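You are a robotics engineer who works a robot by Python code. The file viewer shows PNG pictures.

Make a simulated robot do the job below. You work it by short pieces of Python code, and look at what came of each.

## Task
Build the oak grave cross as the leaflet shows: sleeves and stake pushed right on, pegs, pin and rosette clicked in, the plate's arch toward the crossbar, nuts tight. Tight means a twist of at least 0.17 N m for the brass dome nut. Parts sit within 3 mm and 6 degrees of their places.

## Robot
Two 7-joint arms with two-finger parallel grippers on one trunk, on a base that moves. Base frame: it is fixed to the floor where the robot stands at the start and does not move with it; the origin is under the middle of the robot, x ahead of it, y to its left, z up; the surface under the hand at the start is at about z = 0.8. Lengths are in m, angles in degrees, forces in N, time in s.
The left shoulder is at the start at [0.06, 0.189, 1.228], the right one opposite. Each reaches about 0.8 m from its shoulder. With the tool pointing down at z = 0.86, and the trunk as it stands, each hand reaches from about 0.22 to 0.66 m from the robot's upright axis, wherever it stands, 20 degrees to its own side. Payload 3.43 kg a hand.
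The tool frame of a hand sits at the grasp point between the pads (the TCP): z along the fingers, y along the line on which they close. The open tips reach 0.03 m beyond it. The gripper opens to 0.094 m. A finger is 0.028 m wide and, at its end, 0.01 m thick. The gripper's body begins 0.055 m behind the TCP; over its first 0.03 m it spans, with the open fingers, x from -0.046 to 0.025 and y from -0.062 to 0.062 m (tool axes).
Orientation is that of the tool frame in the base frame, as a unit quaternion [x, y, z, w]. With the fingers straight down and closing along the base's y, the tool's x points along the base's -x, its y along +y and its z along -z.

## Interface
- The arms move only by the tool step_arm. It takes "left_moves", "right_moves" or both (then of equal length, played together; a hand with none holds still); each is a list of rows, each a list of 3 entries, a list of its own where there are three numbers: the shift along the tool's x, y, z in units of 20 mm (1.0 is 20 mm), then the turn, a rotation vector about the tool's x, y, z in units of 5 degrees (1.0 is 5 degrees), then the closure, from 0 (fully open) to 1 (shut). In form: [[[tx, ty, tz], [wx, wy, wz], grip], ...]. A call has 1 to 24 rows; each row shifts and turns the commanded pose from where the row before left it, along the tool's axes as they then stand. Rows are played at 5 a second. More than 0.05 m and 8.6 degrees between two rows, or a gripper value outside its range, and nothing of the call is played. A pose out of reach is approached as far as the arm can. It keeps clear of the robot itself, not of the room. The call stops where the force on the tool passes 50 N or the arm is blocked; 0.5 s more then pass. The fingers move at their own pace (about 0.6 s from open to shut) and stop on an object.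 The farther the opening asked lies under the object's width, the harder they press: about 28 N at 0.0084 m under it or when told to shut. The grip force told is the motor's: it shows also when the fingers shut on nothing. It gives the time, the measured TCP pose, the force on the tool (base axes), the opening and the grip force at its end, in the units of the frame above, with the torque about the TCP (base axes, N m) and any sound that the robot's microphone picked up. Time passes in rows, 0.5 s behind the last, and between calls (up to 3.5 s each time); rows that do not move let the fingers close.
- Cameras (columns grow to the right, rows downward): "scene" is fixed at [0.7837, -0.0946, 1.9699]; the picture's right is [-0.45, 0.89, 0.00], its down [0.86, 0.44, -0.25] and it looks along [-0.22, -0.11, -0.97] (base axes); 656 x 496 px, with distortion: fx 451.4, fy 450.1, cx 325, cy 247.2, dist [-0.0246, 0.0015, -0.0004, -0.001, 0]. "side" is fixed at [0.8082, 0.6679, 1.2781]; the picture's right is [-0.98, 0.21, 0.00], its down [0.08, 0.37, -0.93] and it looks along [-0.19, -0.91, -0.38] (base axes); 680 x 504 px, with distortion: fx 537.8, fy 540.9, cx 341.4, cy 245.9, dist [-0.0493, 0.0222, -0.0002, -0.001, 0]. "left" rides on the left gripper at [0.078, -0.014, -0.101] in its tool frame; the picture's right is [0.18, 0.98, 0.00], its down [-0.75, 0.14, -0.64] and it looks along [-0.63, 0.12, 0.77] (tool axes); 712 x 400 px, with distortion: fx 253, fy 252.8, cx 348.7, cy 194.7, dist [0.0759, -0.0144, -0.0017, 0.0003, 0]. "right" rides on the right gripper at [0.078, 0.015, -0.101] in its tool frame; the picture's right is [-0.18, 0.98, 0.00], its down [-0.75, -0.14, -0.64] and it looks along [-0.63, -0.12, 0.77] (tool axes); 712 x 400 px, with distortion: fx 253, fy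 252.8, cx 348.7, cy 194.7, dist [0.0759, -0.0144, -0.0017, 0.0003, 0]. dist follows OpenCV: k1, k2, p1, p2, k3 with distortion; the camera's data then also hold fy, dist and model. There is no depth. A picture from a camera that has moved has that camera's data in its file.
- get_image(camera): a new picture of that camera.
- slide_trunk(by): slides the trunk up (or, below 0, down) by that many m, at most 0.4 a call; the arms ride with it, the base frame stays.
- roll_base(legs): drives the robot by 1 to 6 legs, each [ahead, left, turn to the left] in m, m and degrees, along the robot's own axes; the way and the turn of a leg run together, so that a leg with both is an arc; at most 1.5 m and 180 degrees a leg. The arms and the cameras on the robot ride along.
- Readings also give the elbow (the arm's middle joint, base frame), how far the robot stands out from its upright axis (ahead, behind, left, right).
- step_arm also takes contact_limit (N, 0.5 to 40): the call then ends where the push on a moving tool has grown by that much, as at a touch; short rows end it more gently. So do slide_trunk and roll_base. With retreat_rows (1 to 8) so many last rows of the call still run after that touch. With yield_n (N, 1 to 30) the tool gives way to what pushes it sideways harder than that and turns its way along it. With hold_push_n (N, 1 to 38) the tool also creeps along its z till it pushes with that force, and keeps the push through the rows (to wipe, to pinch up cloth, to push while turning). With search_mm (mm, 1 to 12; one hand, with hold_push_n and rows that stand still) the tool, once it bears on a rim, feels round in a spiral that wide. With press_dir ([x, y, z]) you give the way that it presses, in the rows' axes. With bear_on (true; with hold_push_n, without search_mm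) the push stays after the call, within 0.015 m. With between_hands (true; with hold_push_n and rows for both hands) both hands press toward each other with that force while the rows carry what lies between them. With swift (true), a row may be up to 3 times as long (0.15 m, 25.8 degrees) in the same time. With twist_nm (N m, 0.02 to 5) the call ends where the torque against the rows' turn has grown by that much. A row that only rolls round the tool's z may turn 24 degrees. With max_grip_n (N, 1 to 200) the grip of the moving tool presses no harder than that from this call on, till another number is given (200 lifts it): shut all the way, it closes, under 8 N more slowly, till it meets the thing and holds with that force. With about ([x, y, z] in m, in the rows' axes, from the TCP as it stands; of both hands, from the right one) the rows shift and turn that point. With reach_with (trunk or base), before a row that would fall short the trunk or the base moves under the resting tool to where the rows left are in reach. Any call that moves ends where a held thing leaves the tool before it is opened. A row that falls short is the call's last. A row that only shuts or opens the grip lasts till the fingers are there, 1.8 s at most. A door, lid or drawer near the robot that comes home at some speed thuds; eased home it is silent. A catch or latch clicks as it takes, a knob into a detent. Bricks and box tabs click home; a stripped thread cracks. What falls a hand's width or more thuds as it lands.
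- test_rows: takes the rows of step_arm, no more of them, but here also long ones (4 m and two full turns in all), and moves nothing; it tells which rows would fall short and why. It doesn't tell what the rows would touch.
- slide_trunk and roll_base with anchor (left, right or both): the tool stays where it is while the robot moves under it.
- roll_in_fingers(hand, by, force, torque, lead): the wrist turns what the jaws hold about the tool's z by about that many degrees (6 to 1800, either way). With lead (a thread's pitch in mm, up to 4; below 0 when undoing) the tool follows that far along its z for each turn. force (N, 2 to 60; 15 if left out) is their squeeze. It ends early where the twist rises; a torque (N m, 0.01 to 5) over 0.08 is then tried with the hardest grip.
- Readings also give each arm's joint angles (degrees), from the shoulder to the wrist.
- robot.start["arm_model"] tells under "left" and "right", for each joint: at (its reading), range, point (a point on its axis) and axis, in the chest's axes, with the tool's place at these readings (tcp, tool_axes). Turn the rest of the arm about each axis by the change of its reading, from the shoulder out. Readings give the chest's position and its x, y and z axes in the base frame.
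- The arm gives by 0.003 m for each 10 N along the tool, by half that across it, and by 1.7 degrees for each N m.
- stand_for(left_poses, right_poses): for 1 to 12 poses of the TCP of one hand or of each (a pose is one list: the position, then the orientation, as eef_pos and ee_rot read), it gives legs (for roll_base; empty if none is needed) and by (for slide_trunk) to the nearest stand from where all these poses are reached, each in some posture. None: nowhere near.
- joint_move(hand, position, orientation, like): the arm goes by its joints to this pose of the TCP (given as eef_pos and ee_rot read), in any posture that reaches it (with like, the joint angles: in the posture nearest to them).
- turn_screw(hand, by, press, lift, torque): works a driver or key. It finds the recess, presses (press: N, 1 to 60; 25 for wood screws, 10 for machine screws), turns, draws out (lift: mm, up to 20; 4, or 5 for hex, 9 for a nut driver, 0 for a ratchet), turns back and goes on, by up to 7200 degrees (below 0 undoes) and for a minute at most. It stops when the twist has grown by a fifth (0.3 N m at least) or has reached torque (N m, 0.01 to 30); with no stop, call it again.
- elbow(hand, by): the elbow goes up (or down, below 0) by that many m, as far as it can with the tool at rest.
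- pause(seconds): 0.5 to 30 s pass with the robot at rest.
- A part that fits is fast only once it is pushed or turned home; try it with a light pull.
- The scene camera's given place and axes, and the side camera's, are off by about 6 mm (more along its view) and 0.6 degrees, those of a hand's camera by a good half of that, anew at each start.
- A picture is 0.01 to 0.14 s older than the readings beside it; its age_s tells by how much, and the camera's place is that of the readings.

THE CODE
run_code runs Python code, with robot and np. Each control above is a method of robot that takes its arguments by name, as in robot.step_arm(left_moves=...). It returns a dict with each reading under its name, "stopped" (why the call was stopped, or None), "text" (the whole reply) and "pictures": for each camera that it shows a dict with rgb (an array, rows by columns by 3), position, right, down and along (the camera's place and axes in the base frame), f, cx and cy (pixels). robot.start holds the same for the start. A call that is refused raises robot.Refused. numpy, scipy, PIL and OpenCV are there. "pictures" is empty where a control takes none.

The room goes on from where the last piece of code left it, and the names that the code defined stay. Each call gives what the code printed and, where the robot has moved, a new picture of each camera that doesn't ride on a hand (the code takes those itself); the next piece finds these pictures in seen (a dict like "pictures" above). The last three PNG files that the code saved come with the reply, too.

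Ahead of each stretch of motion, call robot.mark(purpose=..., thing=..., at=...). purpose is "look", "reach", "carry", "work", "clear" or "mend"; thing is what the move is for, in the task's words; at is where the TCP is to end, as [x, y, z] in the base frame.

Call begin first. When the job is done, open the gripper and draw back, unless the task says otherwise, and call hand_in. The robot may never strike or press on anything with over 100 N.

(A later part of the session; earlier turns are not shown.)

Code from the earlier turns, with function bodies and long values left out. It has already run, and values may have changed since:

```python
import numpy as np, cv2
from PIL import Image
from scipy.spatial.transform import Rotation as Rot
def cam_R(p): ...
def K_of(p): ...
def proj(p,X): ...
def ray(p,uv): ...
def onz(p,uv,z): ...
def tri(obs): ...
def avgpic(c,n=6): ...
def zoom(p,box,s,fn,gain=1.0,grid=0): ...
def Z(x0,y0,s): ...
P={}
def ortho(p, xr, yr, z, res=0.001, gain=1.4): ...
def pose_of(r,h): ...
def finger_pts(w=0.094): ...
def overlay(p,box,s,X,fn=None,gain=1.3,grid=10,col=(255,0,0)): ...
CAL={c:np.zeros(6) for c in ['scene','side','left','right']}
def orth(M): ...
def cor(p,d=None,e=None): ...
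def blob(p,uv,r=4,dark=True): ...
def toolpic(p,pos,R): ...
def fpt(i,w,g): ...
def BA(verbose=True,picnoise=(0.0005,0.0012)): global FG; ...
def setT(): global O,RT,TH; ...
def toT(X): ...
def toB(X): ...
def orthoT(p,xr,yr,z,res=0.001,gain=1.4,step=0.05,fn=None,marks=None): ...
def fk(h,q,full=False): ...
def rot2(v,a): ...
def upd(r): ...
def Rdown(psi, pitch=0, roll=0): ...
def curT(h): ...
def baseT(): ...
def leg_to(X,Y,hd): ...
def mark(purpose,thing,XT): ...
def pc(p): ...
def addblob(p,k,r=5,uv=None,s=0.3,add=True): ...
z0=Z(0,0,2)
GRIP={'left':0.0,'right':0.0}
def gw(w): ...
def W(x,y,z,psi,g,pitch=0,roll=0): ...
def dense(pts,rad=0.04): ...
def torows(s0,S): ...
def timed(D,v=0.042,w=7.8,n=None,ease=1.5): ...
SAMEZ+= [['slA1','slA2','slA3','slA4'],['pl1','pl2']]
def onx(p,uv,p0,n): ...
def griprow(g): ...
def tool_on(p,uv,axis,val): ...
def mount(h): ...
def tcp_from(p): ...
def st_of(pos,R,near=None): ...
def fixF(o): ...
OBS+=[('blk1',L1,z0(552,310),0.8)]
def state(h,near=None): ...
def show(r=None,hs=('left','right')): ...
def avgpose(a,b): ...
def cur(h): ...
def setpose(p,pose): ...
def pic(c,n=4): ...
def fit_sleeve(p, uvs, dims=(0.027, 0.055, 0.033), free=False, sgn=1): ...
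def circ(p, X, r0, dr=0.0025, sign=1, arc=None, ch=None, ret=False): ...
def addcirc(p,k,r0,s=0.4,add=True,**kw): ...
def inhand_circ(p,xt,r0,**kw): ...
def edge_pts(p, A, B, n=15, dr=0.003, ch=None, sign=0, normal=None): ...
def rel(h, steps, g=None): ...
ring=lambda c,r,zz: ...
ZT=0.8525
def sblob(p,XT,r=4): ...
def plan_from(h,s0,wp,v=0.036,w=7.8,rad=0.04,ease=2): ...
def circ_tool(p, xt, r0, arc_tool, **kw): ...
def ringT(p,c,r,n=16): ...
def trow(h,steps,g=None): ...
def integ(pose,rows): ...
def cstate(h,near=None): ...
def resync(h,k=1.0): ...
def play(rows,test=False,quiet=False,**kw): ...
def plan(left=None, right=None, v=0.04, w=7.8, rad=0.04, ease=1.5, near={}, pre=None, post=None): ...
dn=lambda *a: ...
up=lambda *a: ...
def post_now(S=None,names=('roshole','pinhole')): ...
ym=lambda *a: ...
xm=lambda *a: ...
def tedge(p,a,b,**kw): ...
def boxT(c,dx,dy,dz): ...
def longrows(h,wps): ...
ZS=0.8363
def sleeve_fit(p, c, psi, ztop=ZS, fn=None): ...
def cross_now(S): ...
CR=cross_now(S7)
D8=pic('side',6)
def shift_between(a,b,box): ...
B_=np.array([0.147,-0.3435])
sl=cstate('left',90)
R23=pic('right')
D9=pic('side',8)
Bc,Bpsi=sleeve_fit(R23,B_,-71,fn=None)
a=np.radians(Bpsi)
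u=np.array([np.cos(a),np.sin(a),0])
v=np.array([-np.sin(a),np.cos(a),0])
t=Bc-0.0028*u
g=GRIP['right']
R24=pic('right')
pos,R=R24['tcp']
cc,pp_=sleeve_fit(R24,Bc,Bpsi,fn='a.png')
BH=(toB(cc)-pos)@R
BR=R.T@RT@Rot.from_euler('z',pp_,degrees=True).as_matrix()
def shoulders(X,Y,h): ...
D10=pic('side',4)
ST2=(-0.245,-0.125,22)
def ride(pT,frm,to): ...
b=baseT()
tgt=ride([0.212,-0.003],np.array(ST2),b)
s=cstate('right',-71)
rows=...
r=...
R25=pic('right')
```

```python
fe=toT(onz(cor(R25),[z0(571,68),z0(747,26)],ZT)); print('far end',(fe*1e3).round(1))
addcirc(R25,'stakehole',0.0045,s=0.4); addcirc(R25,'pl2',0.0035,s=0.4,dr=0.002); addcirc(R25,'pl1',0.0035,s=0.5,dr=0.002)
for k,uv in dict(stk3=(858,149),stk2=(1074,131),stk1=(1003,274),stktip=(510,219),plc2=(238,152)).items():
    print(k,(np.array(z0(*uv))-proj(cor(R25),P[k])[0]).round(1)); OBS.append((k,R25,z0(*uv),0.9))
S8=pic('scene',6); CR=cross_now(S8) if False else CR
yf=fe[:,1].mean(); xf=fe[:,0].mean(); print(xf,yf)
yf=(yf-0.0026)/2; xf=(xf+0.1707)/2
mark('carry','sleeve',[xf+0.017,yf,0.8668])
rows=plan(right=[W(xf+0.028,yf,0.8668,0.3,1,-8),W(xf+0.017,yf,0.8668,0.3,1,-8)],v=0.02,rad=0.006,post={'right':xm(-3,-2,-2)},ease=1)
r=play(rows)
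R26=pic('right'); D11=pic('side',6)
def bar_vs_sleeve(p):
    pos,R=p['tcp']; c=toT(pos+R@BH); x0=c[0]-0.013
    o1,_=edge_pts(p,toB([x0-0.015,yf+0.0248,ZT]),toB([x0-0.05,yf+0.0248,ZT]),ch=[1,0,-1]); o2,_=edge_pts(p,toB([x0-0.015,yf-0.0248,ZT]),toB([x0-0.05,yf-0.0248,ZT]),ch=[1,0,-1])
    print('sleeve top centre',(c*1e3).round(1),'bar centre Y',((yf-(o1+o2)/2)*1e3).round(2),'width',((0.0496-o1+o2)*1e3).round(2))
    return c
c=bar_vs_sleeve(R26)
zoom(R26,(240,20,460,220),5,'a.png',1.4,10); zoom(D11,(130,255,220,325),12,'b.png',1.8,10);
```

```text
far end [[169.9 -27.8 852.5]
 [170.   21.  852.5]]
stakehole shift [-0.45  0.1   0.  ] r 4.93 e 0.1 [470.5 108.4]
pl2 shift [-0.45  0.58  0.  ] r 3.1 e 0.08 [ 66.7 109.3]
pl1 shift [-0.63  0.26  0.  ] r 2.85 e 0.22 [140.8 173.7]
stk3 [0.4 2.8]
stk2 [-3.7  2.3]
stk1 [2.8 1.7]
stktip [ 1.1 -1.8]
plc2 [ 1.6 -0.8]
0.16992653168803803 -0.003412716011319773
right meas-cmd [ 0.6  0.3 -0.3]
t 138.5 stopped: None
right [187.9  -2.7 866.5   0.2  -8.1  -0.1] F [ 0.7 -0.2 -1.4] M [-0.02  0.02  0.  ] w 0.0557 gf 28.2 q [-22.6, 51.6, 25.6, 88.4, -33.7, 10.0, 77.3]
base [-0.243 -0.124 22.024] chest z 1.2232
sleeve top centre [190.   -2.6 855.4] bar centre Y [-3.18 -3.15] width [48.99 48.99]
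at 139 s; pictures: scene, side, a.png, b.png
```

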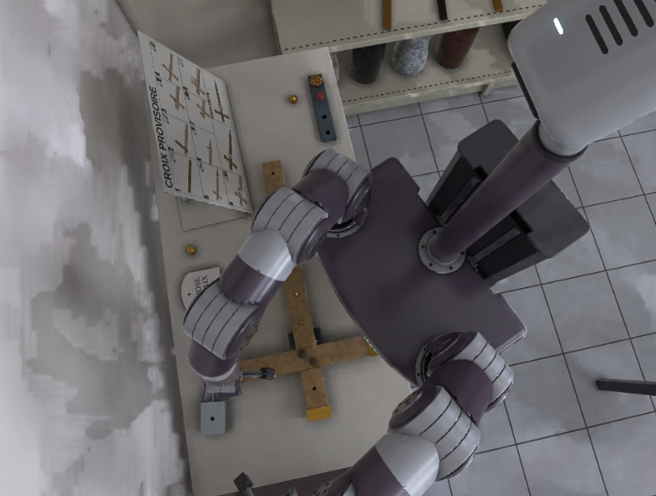

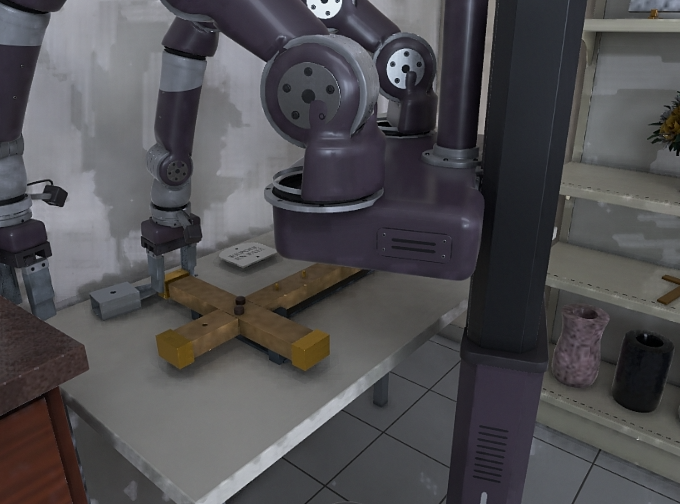

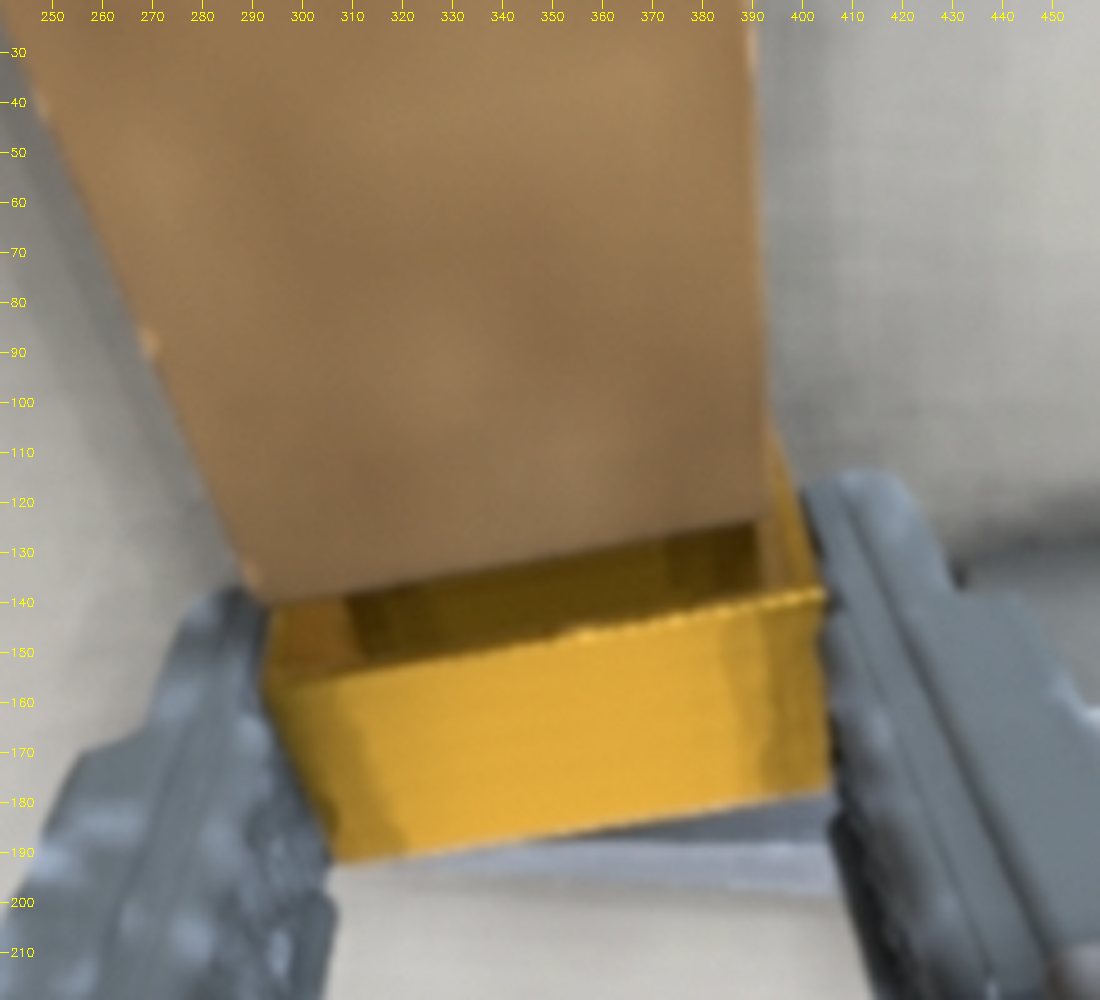

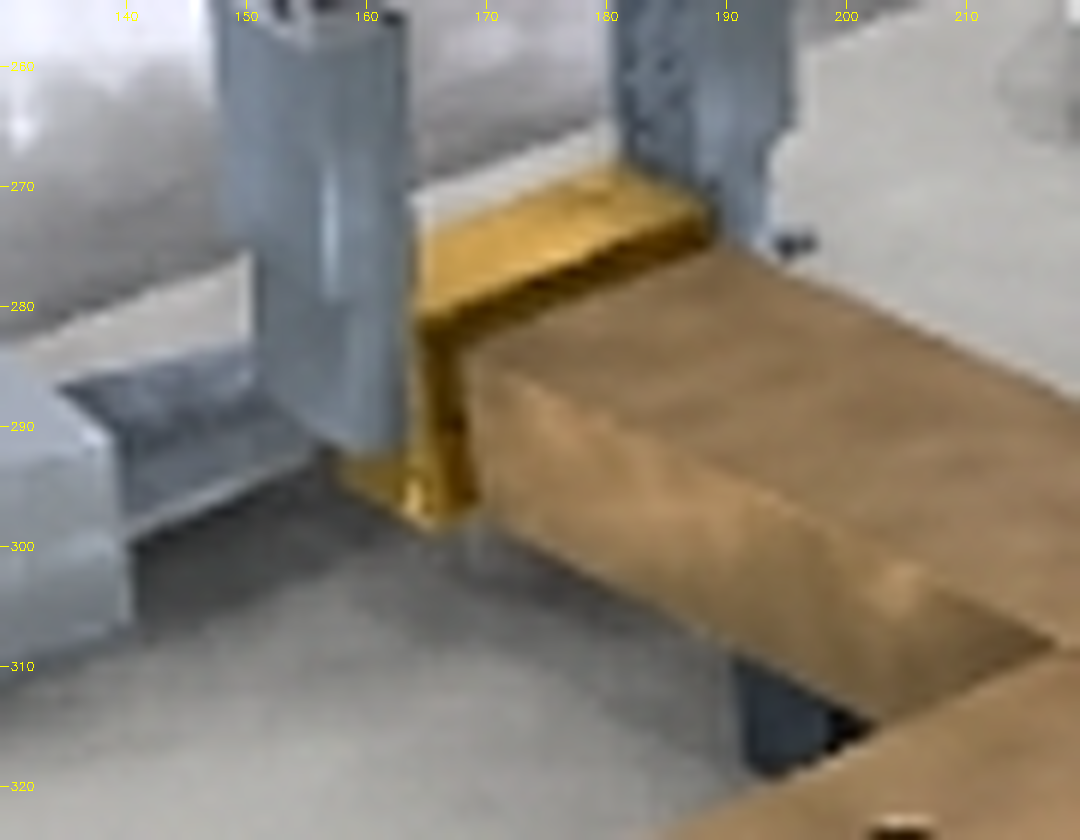

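```python
mark('work','sleeve',[0.157,yf,0.8668])
r=play(rel('right',[(-0.001,-0.0006,0.0003)]+[(-0.002,0,0)]*4+[(-0.004,0,0)]*5),contact_limit=7)
pos,R=cur('right'); dvec=(R.T@RT@np.array([-1.,0,0])).tolist()
if not r['stopped']:
    r=play(trow('right',[(0,0,0)]*11),hold_push_n=12,press_dir=dvec)
R27=pic('right'); D12=pic('side',6)
c=bar_vs_sleeve(R27)
print('pegs',shift_between(D11,D12,(228,292,250,320)),'near sleeve',shift_between(D11,D12,(288,326,334,374)),'head sleeve',shift_between(D11,D12,(150,326,198,372)))
zoom(R27,(240,20,460,220),4,'a.png',1.4,10); zoom(D12,(130,255,220,325),10,'b.png',1.8,10);
```

```text
right meas-cmd [ 0.1  1.3 -0.8]
t 140.9 stopped: None
right [158.6  -2.3 866.3   0.3  -8.   -0.1] F [ 0.5  0.1 -1.3] M [ 0.01  0.01 -0.04] w 0.0557 gf 28.0 q [-25.7, 45.3, 35.7, 86.6, -40.8, 9.0, 87.5]
base [-0.243 -0.124 22.024] chest z 1.2232
t 143.3 stopped: None
right [154.3  -2.5 866.5   0.2  -8.4  -0.2] F [11.2 -1.  -3.2] M [-0.03 -0.15  0.06] w 0.0557 gf 28.4 q [-26.6, 42.7, 39.8, 85.0, -43.3, 9.0, 90.9]
base [-0.243 -0.124 22.024] chest z 1.2243
sleeve top centre [156.5  -2.5 855.4] bar centre Y [-2.12 -2.23] width [49.22 49.14]
pegs (array([0.69, 0.37], dtype=float32), 0.95) near sleeve (array([1.5 , 0.65], dtype=float32), 0.976) head sleeve (array([1.16, 0.71], dtype=float32), 0.978)
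at 143 s; pictures: scene, side, a.png, b.png
```

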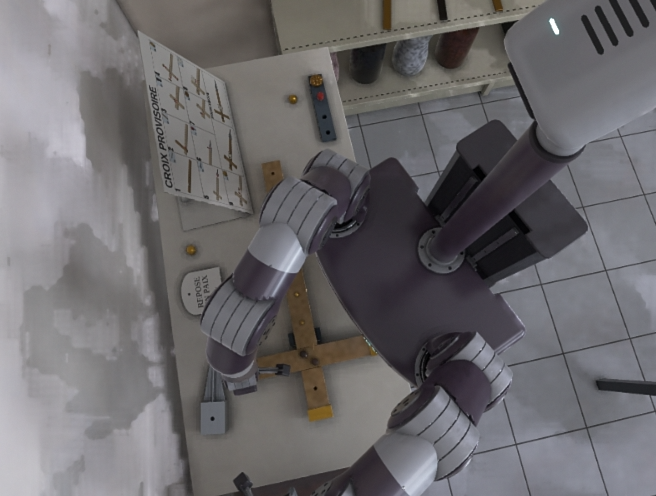

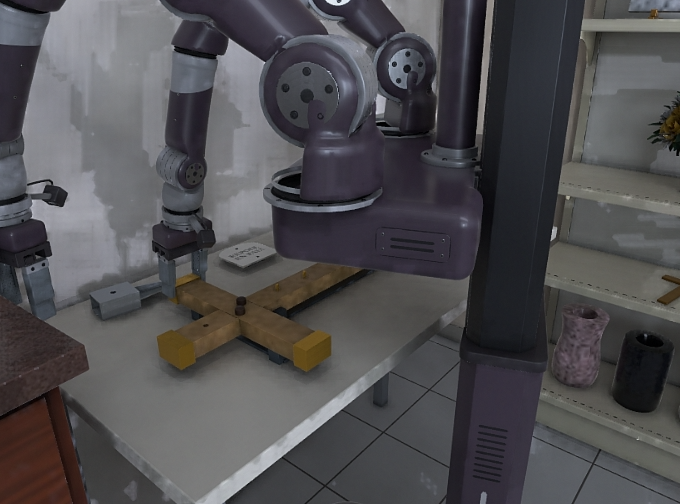

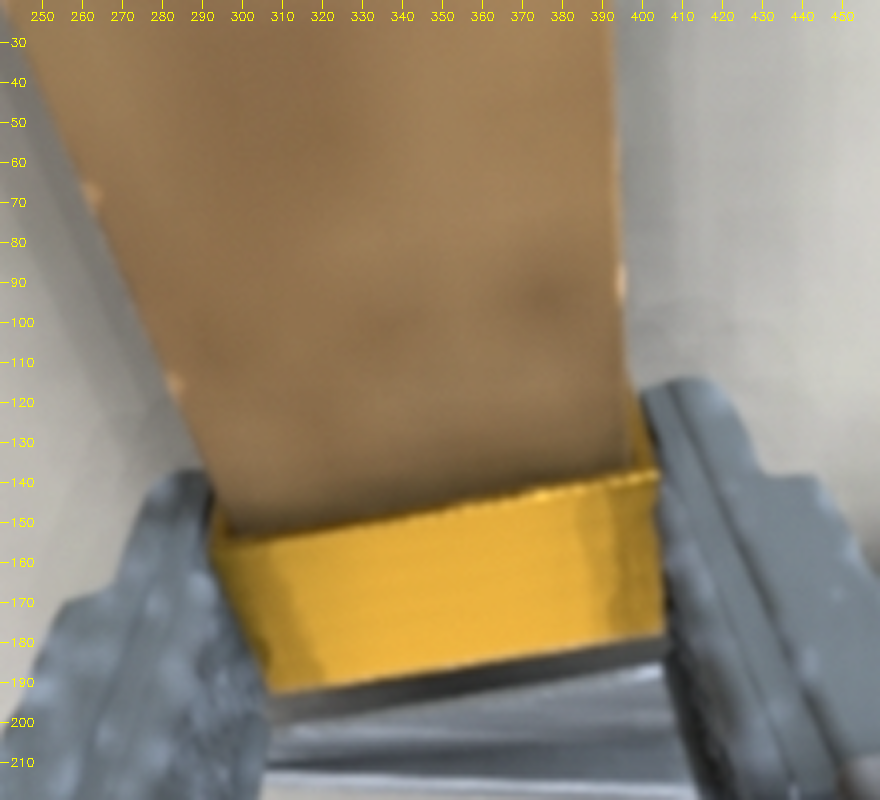

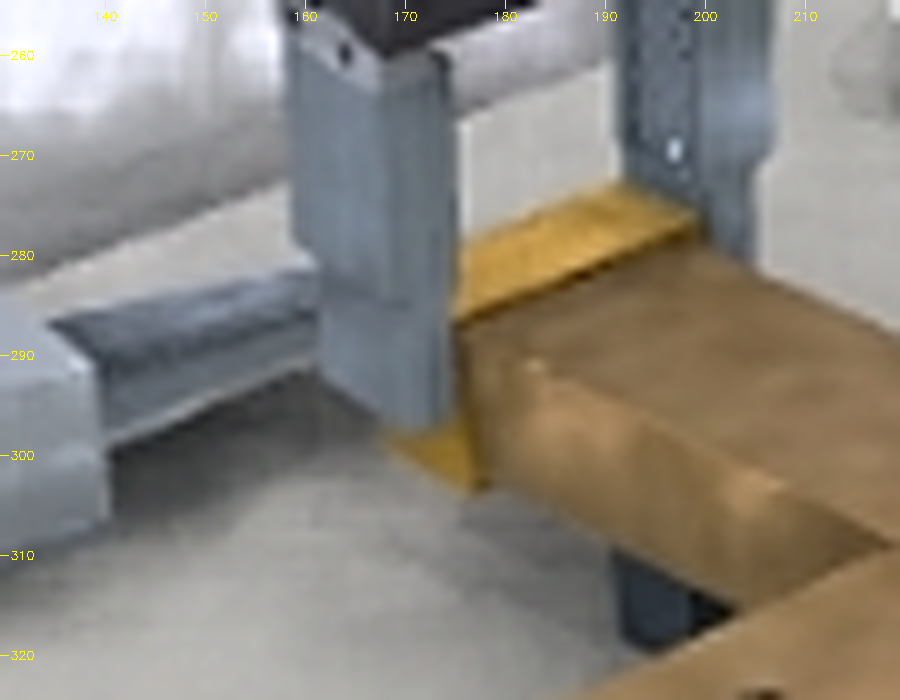

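```python
SAMEZ.append(['stakehole','stk1','stk2','stk3','stk4'])
keep={k:v.copy() for k,v in CAL.items()}; keepP={k:v.copy() for k,v in P.items()}
STK=[tri([(cor(o[1]),o[2]) for o in OBS if o[0]==k])[0] for k in['stakehole','stk1','stk2','stk3','stktip']]
for X in STK: print((toT(X)*1e3).round(1))
zs=STK[0][2]
c4=toT(onz(cor(R25),[z0(858,149),z0(1074,131),z0(1003,274)],zs)); hS=toT(circ(R25,STK[0],0.0048)[0]); print((c4*1e3).round(1),hS*1e3)
e=c4[1]-c4[0]; sa_=np.degrees(np.arctan2(e[1],e[0])); print('axis',sa_,'len',np.linalg.norm(e),'width',np.linalg.norm(c4[2]-c4[1]))
us=np.array([np.cos(np.radians(sa_)),np.sin(np.radians(sa_)),0]); gS=hS-0.019*us; print('grip',gS)
mark('clear','sleeve',[0.156,yf,0.90])
g=gw(0.074)
r=play({'right_moves':rel('right',[(0.0017,0,0),(0.0017,0,0),(0,0,0),(0,0,0)])['right_moves']})
r=play({'right_moves':[griprow(g)]},quiet=True); resync('right')
s=cstate('right',0)
rows=plan(right=[W(s[0],s[1],0.92,0,g,-8),W(gS[0]-0.01,gS[1]-0.005,0.925,sa_-180+4,g),W(gS[0],gS[1],0.885,sa_-180,g)],rad=0.02,pre={'right':up(8,16)},post={'right':dn(5,3)})
play(rows,test=True);
```

```text
[249.2  87.9 837.1]
[282.3 117.1 834.7]
[225.6 125.6 837.2]
[214.7  55.2 836.5]
[224.7 -82.  819.6]
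[[215.6  55.3 837.1]
 [226.1 124.9 837.1]
 [281.7 117.1 837.1]] [248.92099665  87.8971225  837.13963121]
axis 81.40070243959434 len 0.07033474105305294 width 0.056132312010979554
grip [0.24608006 0.06911072 0.83713963]
right meas-cmd [-3.4  0.6  0.1]
t 144.2 stopped: None
right [154.3  -1.9 866.6   0.3  -8.2  -0.2] F [ 6.8 -1.5 -2.9] M [-0.01 -0.07  0.03] w 0.0557 gf 28.2 q [-26.4, 43.5, 38.5, 85.5, -42.4, 9.0, 89.8]
base [-0.243 -0.124 22.024] chest z 1.2251
19 rows: every row is in reach
at 146 s; pictures: scene, side
```

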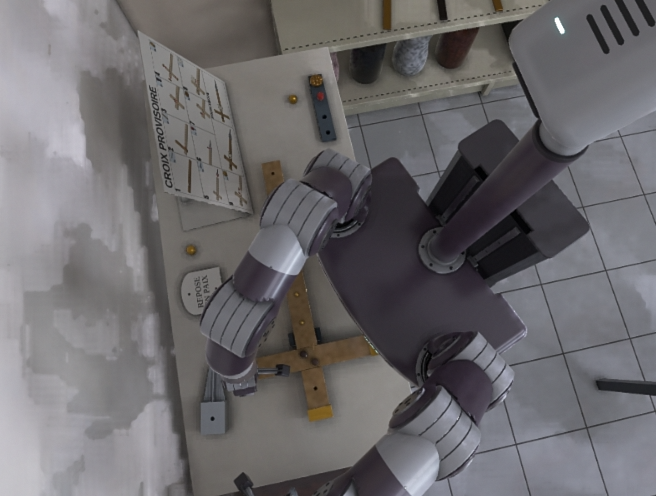

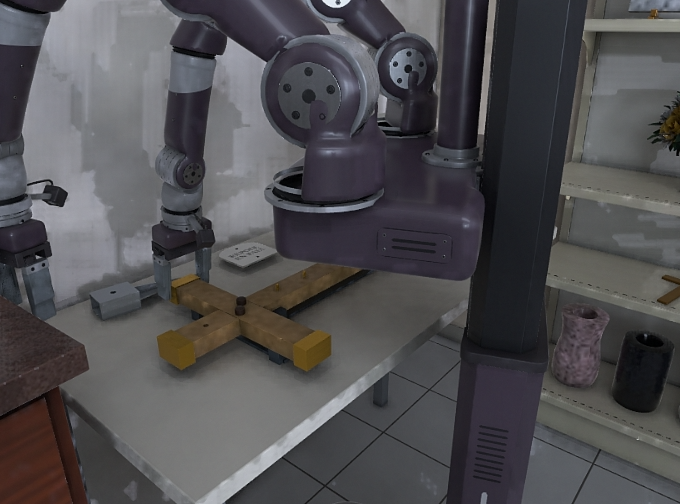

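```python
mark('reach','stake',[gS[0],gS[1],0.885])
r=play(rows)
R28=pic('right'); D13=pic('side',6); S9=pic('scene',6)
def stake_fit(p,h,ang,ztop):
    h=toT(circ(p,toB([h[0],h[1],ztop]),0.0048)[0])
    for it in range(2):
        a=np.radians(ang); u=np.array([np.cos(a),np.sin(a),0]); v=np.array([-np.sin(a),np.cos(a),0])
        l,_=edge_pts(p,toB(h+0.028*v-0.02*u),toB(h+0.028*v+0.03*u)); rr,_=edge_pts(p,toB(h-0.028*v-0.02*u),toB(h-0.028*v+0.03*u))
        ang+=np.degrees(((l[1]-l[0])+(rr[1]-rr[0]))/2/0.05)
    print('hole',(h*1e3).round(1),'axis',round(ang,2),'edges',(l*1e3).round(2),(rr*1e3).round(2))
    return h,ang,(l.mean()+rr.mean())/2
hS,sa_,off=stake_fit(R28,hS,sa_,zs)
zoom(R28,(200,0,520,260),3.5,'a.png',1.3,20); zoom(D13,(80,255,350,390),5,'b.png',1.8,10);
```

```text
right meas-cmd [-2.4  0.7 -0.2]
t 149.8 stopped: None
right [243.6  69.8 884.8 -98.7   0.    0.4] F [-0.3 -0.4  0.9] M [-0.03  0.02  0.  ] w 0.0734 gf 0.0 q [-21.6, 66.1, 13.1, 63.5, 0.4, 37.3, 141.8]
base [-0.243 -0.124 22.024] chest z 1.2238
hole [249.6  90.4 837.1] axis 81.28 edges [-0.23 -0.07] [0.47 0.31]
at 150 s; pictures: scene, side, a.png, b.png
```

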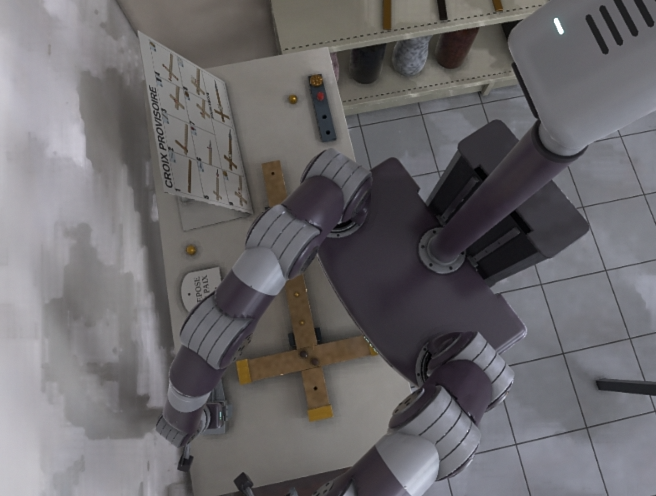

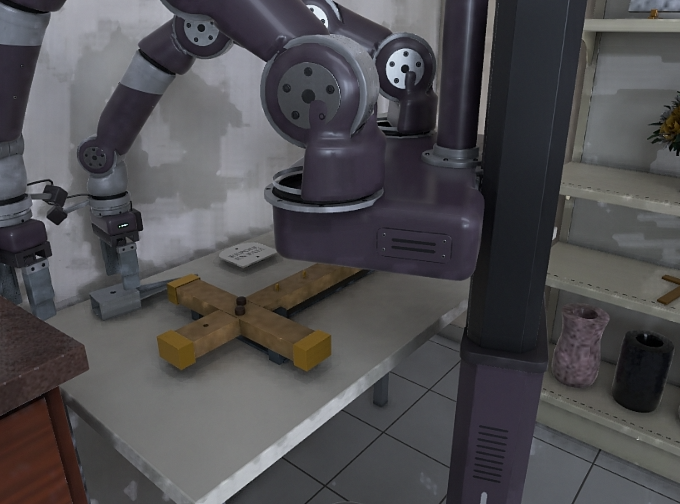

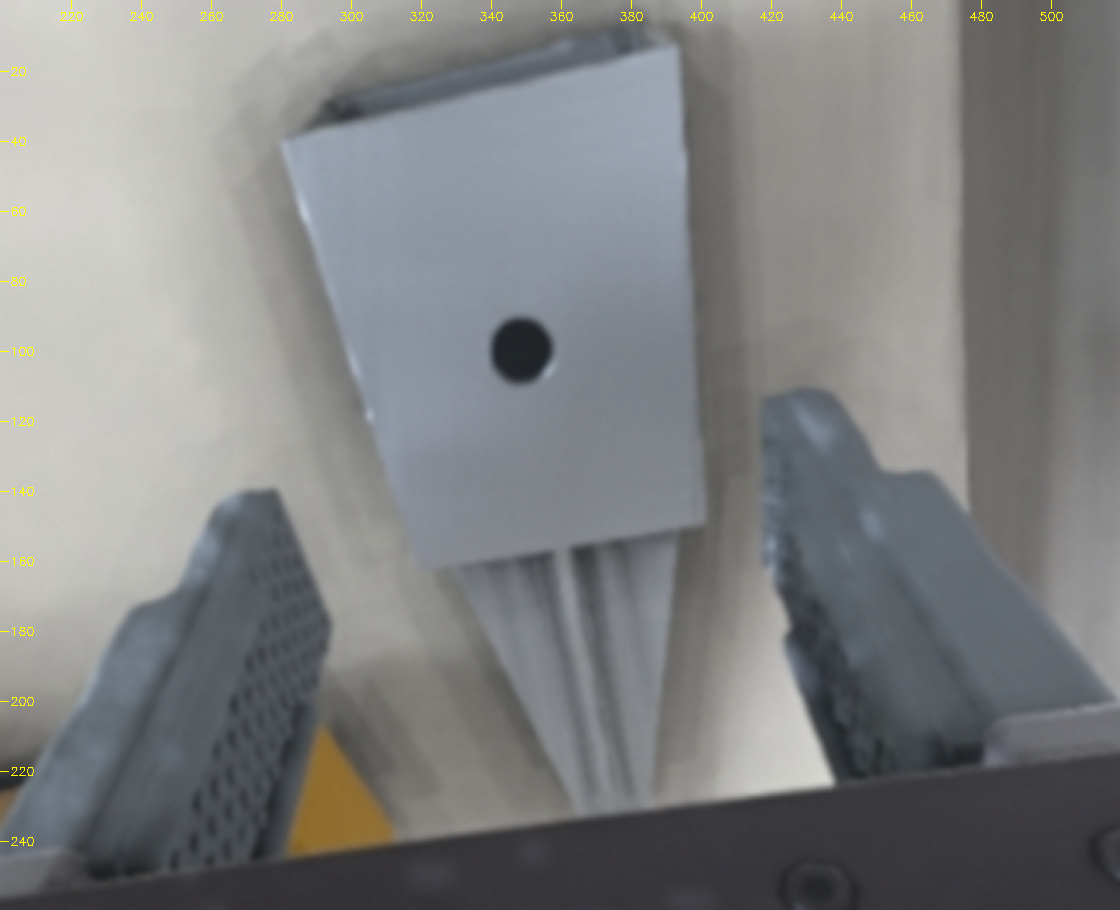

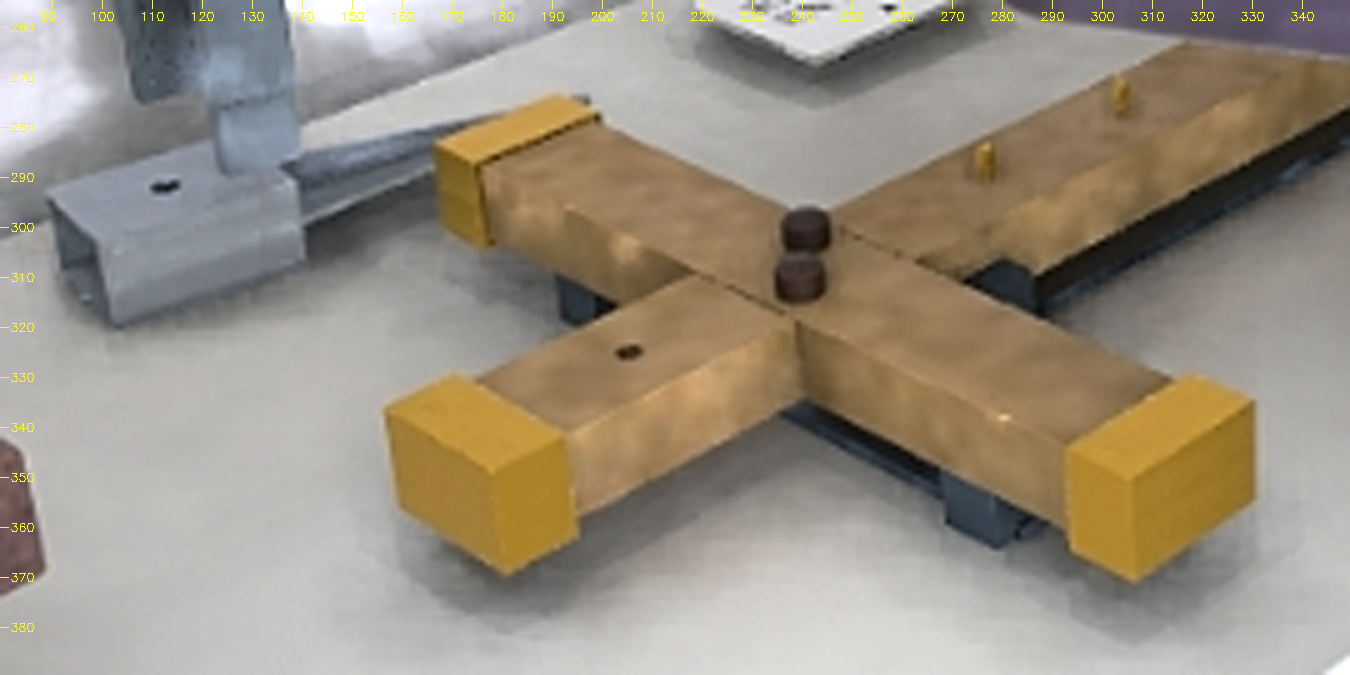

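```python
resync('right',0.8)
us=np.array([np.cos(np.radians(sa_)),np.sin(np.radians(sa_)),0]); gS=hS-0.020*us; g=GRIP['right']
mark('reach','stake',[gS[0],gS[1],0.8473])
rows=plan(right=[W(gS[0],gS[1],0.868,sa_-180,g),W(gS[0],gS[1],0.8473,sa_-180,g)],v=0.016,ease=1,rad=0.01)
rows['right_moves']+=[griprow(g),griprow(1)]
r=play(rows)
R29=pic('right'); pos,R=R29['tcp']
h_,a_,off=stake_fit(R29,hS,sa_,ZS); SH=(toB(h_)-pos)@R; print('hole in tool',SH*1e3,'axis rel',a_-180-st_of(pos,R,-98)[3])
mark('carry','stake',[0,-0.58,0.867])
r=play(rel('right',[(0,0,d) for d in(0.002,0.004,0.006,0.006,0.003)]))
R30=pic('right')
print(inhand_circ(R30,SH,0.0048))
a=zoom(R29,(220,0,480,240),3.5,None,1.2); b=zoom(R30,(220,0,480,240),3.5,None,1.2)
Image.fromarray(np.hstack([a,b])).save('a.png')
```

```text
right meas-cmd [-1.3 -0.7 -0.8]
t 151.9 stopped: None
right [245.3  69.9 846.5 -98.6  -0.1  -0.1] F [-0.4 -1.7  0.8] M [ 0.21 -0.09  0.01] w 0.0557 gf 27.6 q [-21.6, 72.7, 12.6, 58.4, -0.3, 36.2, 142.4]
base [-0.243 -0.124 22.024] chest z 1.2238
hole [248.4  90.2 836.3] axis 81.45 edges [-0.28 -0.16] [0.35 0.24]
hole in tool [20.56231835  0.07568594 10.18429793] axis rel 0.10323942466963842
right meas-cmd [ 0.5 -1.4 -0.2]
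t 153.2 stopped: None
right [246.8  69.  867.9 -98.7  -0.2  -0.1] F [ 0.9 -0.1 -3.6] M [ 0.07 -0.03 -0.02] w 0.0557 gf 27.6 q [-21.5, 68.9, 13.0, 61.1, -0.2, 36.8, 142.3]
base [-0.243 -0.124 22.024] chest z 1.2239
(array([0.02057964, 0.00008641, 0.01018425]), np.float64(0.004915260344438578), np.float64(5.70053346418322e-05))
at 153 s; pictures: scene, side, a.png
```

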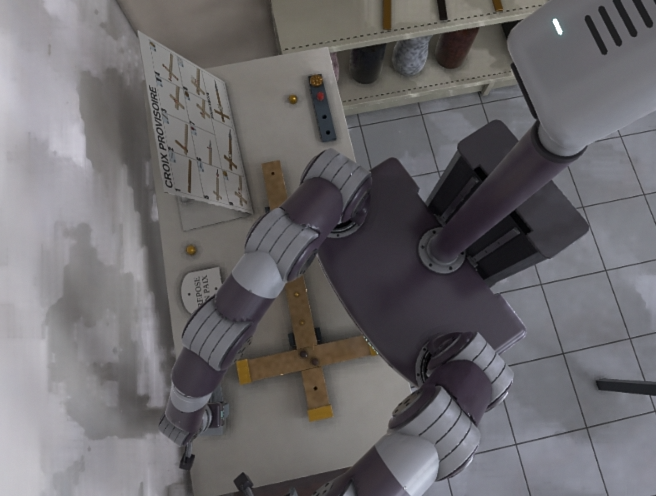

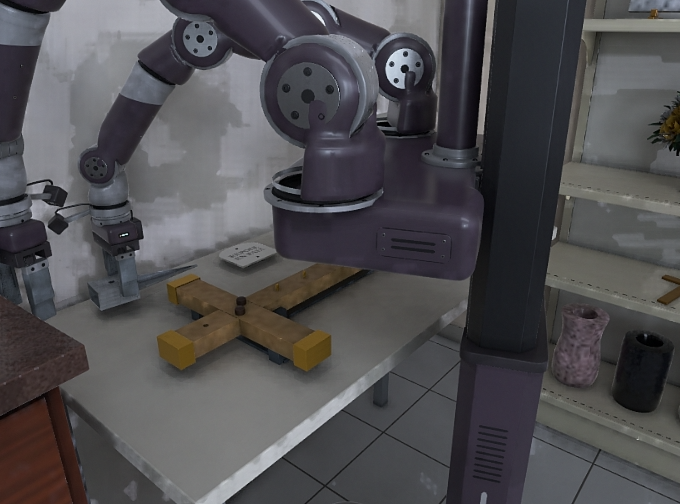

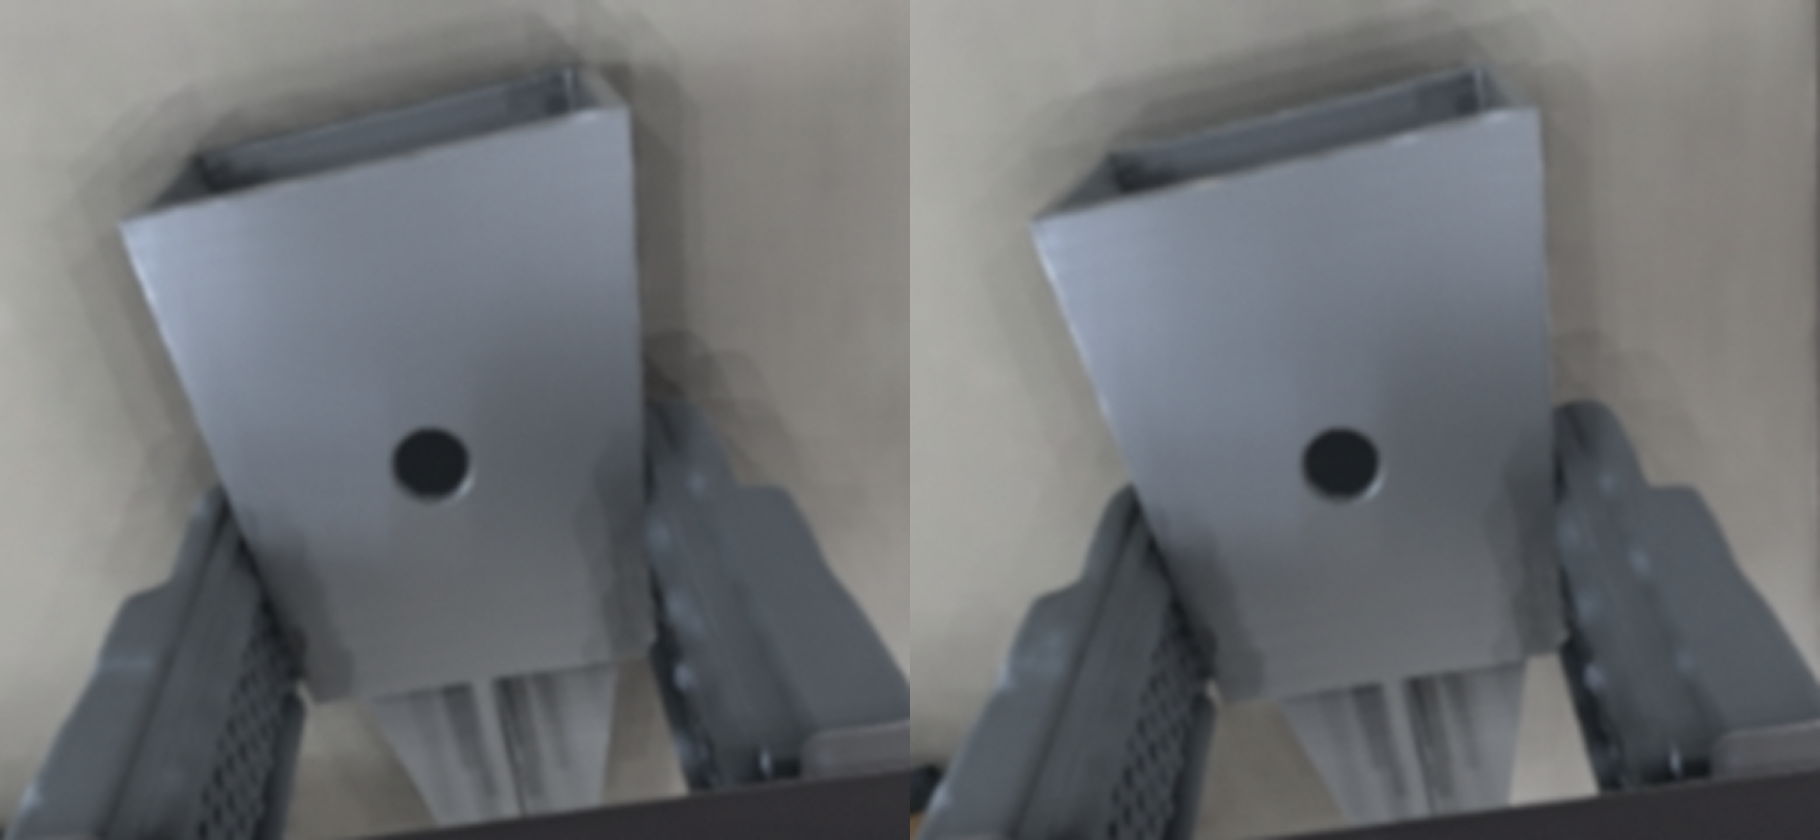

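```python
ST3=(-0.32,-0.18,0)
s=cstate('right',-98)
rows=plan(right=[W(s[0]-0.004,s[1],0.90,s[3],1),W(s[0]-0.03,s[1]-0.02,0.93,s[3]+6,1)],v=0.022,rad=0.02,ease=1)
r=play(rows)
if not r['stopped']:
    r=upd(robot.roll_base(legs=[leg_to(*ST3)])); resync('left'); resync('right'); show(r)
S10=pic('scene',6)
POST=[np.array([-0.002,-0.003,0]),np.array([0.0,-0.003,0])]
POST=post_now(S10)
R31=pic('right'); zoom(R31,(0,0,712,400),2,'a.png',1.3,20);
```

```text
right meas-cmd [-0.5 -1.9 -0.2]
t 154.6 stopped: None
right [215.8  48.6 929.8 -92.8  -0.4  -0.3] F [-1.4 -0.4 -3.6] M [ 0.04 -0.    0.01] w 0.0557 gf 28.3 q [-22.5, 52.3, 17.8, 76.6, -0.9, 33.2, 137.9]
base [-0.243 -0.124 22.024] chest z 1.2239
t 156.7 stopped: None
left [166.9  53.7 949.5  79.6   0.1  -0.2] F [0.2 0.2 0. ] M [-0.01 -0.   -0.01] w 0.0664 gf 0.0 q [5.9, 45.0, 17.8, 89.2, 0.0, 28.1, 73.7]
right [ 171.1 -190.3  930.4 -114.7   -0.    -0.3] F [-0.6  1.4 -3.1] M [ 0.   -0.04  0.02] w 0.0557 gf 27.6 q [-22.4, 52.1, 17.9, 76.8, -0.5, 32.9, 137.5]
base [-0.322 -0.181  0.224] chest z 1.2244
post moved: head [-12.9  -3.9   0. ] foot [ -4.8 -10.1   0. ]
at 157 s; pictures: scene, side, a.png
```

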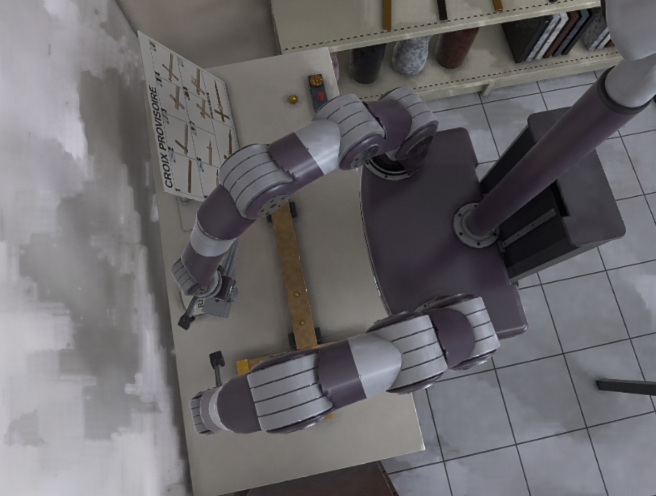

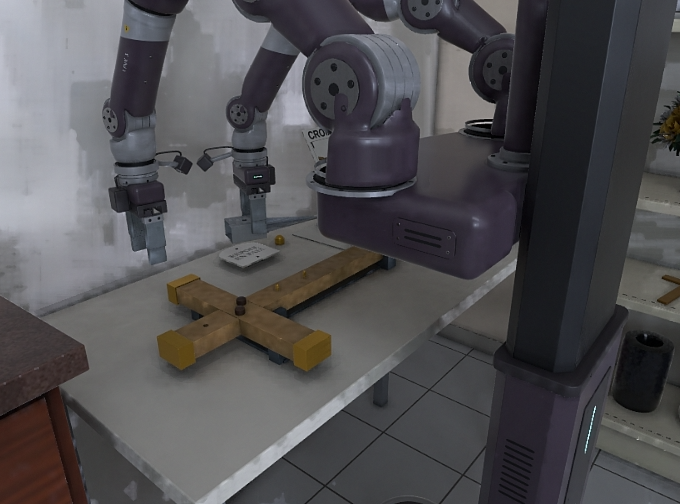

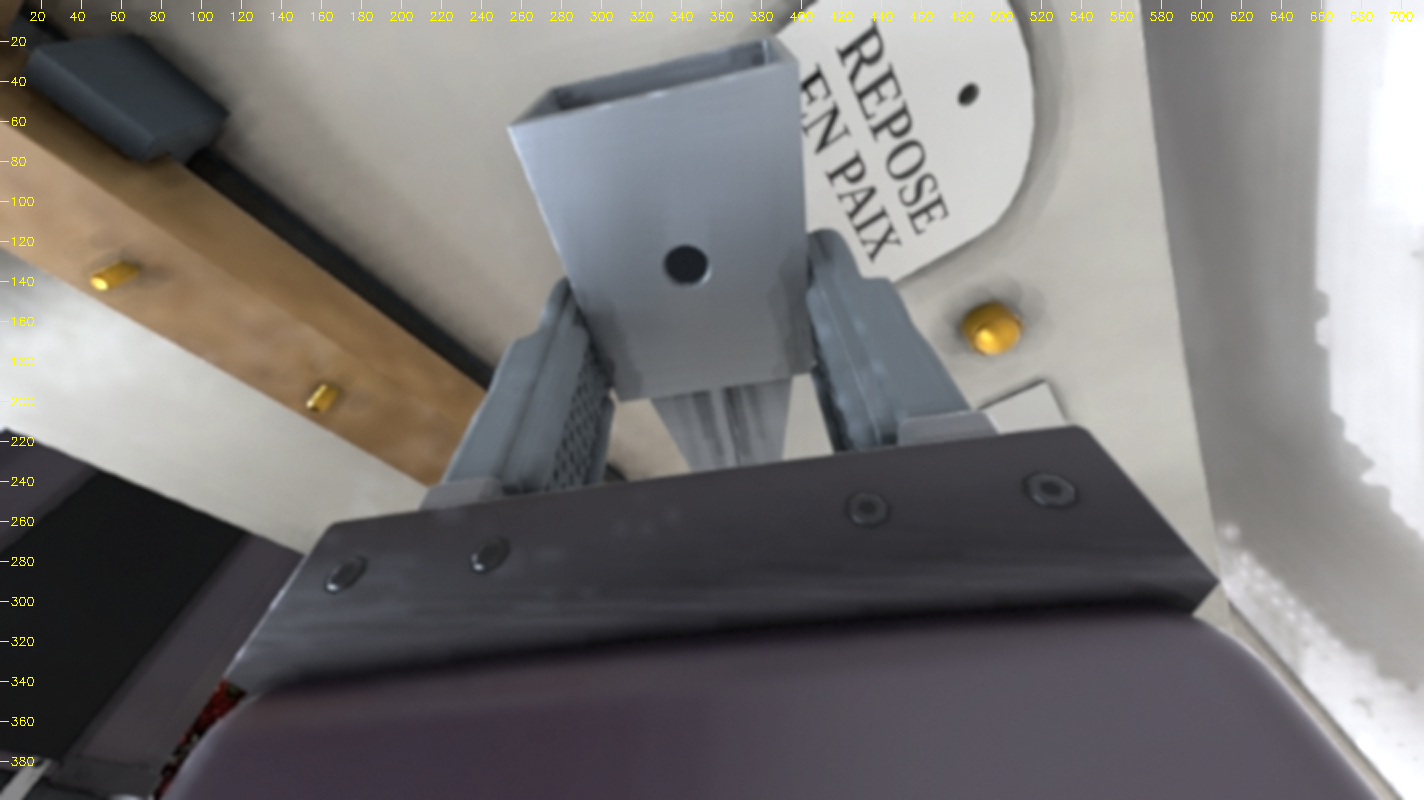

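```python
POST=[np.array([-0.002,-0.003,0]),np.array([0.0,-0.003,0])]
POST=post_now(S9)
FOOT=(toT(P['foot1'])+toT(P['foot2']))/2+POST[1]; HEAD=(toT(P['head1'])+toT(P['head2']))/2+POST[0]
pang=np.degrees(np.arctan2(HEAD[1]-FOOT[1],HEAD[0]-FOOT[0])); print(FOOT,HEAD,pang)
o,_=edge_pts(S9,toB([HEAD[0]+0.02,HEAD[1]+0.004,ZT+0.003]),toB([HEAD[0]-0.02,HEAD[1]+0.004,ZT+0.003]),ch=[1,0,-1],dr=0.006); print('head sleeve back offset',o*1e3)
z35=Z(220,0,3.5); mo=tool_on(R29,[z35(119,223),z35(628,106)],2,SH[2]); print('mouth',mo*1e3); MX=mo[:,0].mean()
ys=FOOT[1]-MX-0.007; zsk=ZT+0.0033+0.0105; yl=HEAD[1]+0.004+0.014+0.005
rows=plan(left=[W(HEAD[0]+0.02,yl+0.002,0.94,88,1),W(HEAD[0],yl,0.91,90,1),W(HEAD[0],yl,0.8605,90,1)],
          right=[W(0.03,-0.29,0.93,-102,1),W(FOOT[0],-0.56,0.925,pang-180,1),W(FOOT[0],ys-0.022,0.905,pang-180,1),W(FOOT[0],ys-0.022,zsk,pang-180,1),W(FOOT[0],ys,zsk,pang-180,1)],
          v=0.036,rad={'left':0.02,'right':[0.08,0.02,0.012,0.008]},post={'left':dn(10,8,6,3),'right':ym(4,3,2,2)})
play(rows,test=True);
```

```text
post moved: head [-1.6 -2.7  0. ] foot [ 1.2 -3.   0. ]
[-0.00067931 -0.52119632  0.85244602] [-0.00183935  0.13529133  0.85235988] 90.10124407391967
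head sleeve back offset [0.89983694 0.98248226]
mouth [[ 54.32244783 -27.5358846   10.18429793]
 [ 54.54335245  27.62327955  10.18429793]]
21 rows: every row is in reach
at 157 s; pictures: scene, side
```

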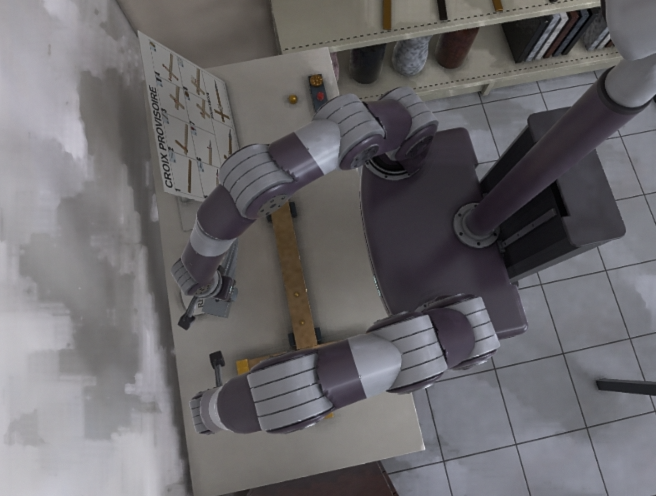

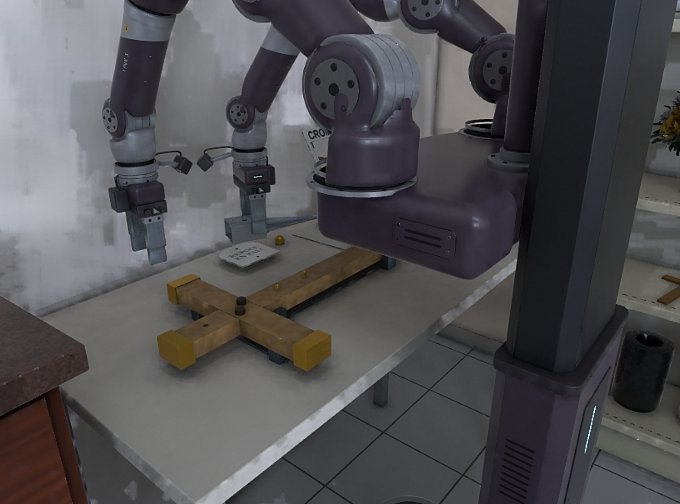

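```python
mark('carry','stake',[FOOT[0],ys,zsk])
r=play(rows)
R32=pic('right'); L18=pic('left')
pos,R=R32['tcp']; zt=pos[2]-ZT
print('hole in tool',inhand_circ(R32,SH,0.0048))
e1=tedge(R32,[0.064,-0.0245,zt],[0.072,-0.0245,zt],ch=[1,0,-1]); e2=tedge(R32,[0.062,0.0245,zt],[0.066,0.0245,zt],ch=[1,0,-1])
print('zt',zt,'post centre',((e1+e2)/2*1e3).round(2),'width',((e2-e1)[:,1]*1e3).round(2))
zoom(R32,(200,0,480,160),5,'a.png',1.3,10); zoom(L18,(240,0,500,240),3.5,'b.png',1.3,20);
```

```text
left meas-cmd [ 0.3 -1.3 -0.4]
right meas-cmd [-0.  -2.6 -0.4]
t 161.3 stopped: None
left [ -1.5 157.  860.1  90.   -0.2   0.2] F [-0.2 -0.1 -0.1] M [-0.02  0.    0.  ] w 0.0001 gf 21.4 q [29.9, 45.7, 31.6, 106.1, 1.0, -3.7, 59.0]
right [  -0.7 -585.3  865.9  -90.1   -0.1    0.1] F [ 0.2  0.5 -3.8] M [ 0.07 -0.04  0.03] w 0.0557 gf 28.0 q [39.9, 45.2, 32.7, 96.2, -0.7, 5.8, 50.9]
base [-0.322 -0.181  0.224] chest z 1.2255
hole in tool (array([0.02072098, 0.0002052 , 0.01018391]), np.float64(0.004817279374206944), np.float64(7.219042509014296e-05))
zt 0.013414848731189366 post centre [[63.    0.31 13.41]
 [69.    0.55 13.41]] width [47.26 47.9 ]
at 161 s; pictures: scene, side, a.png, b.png
```

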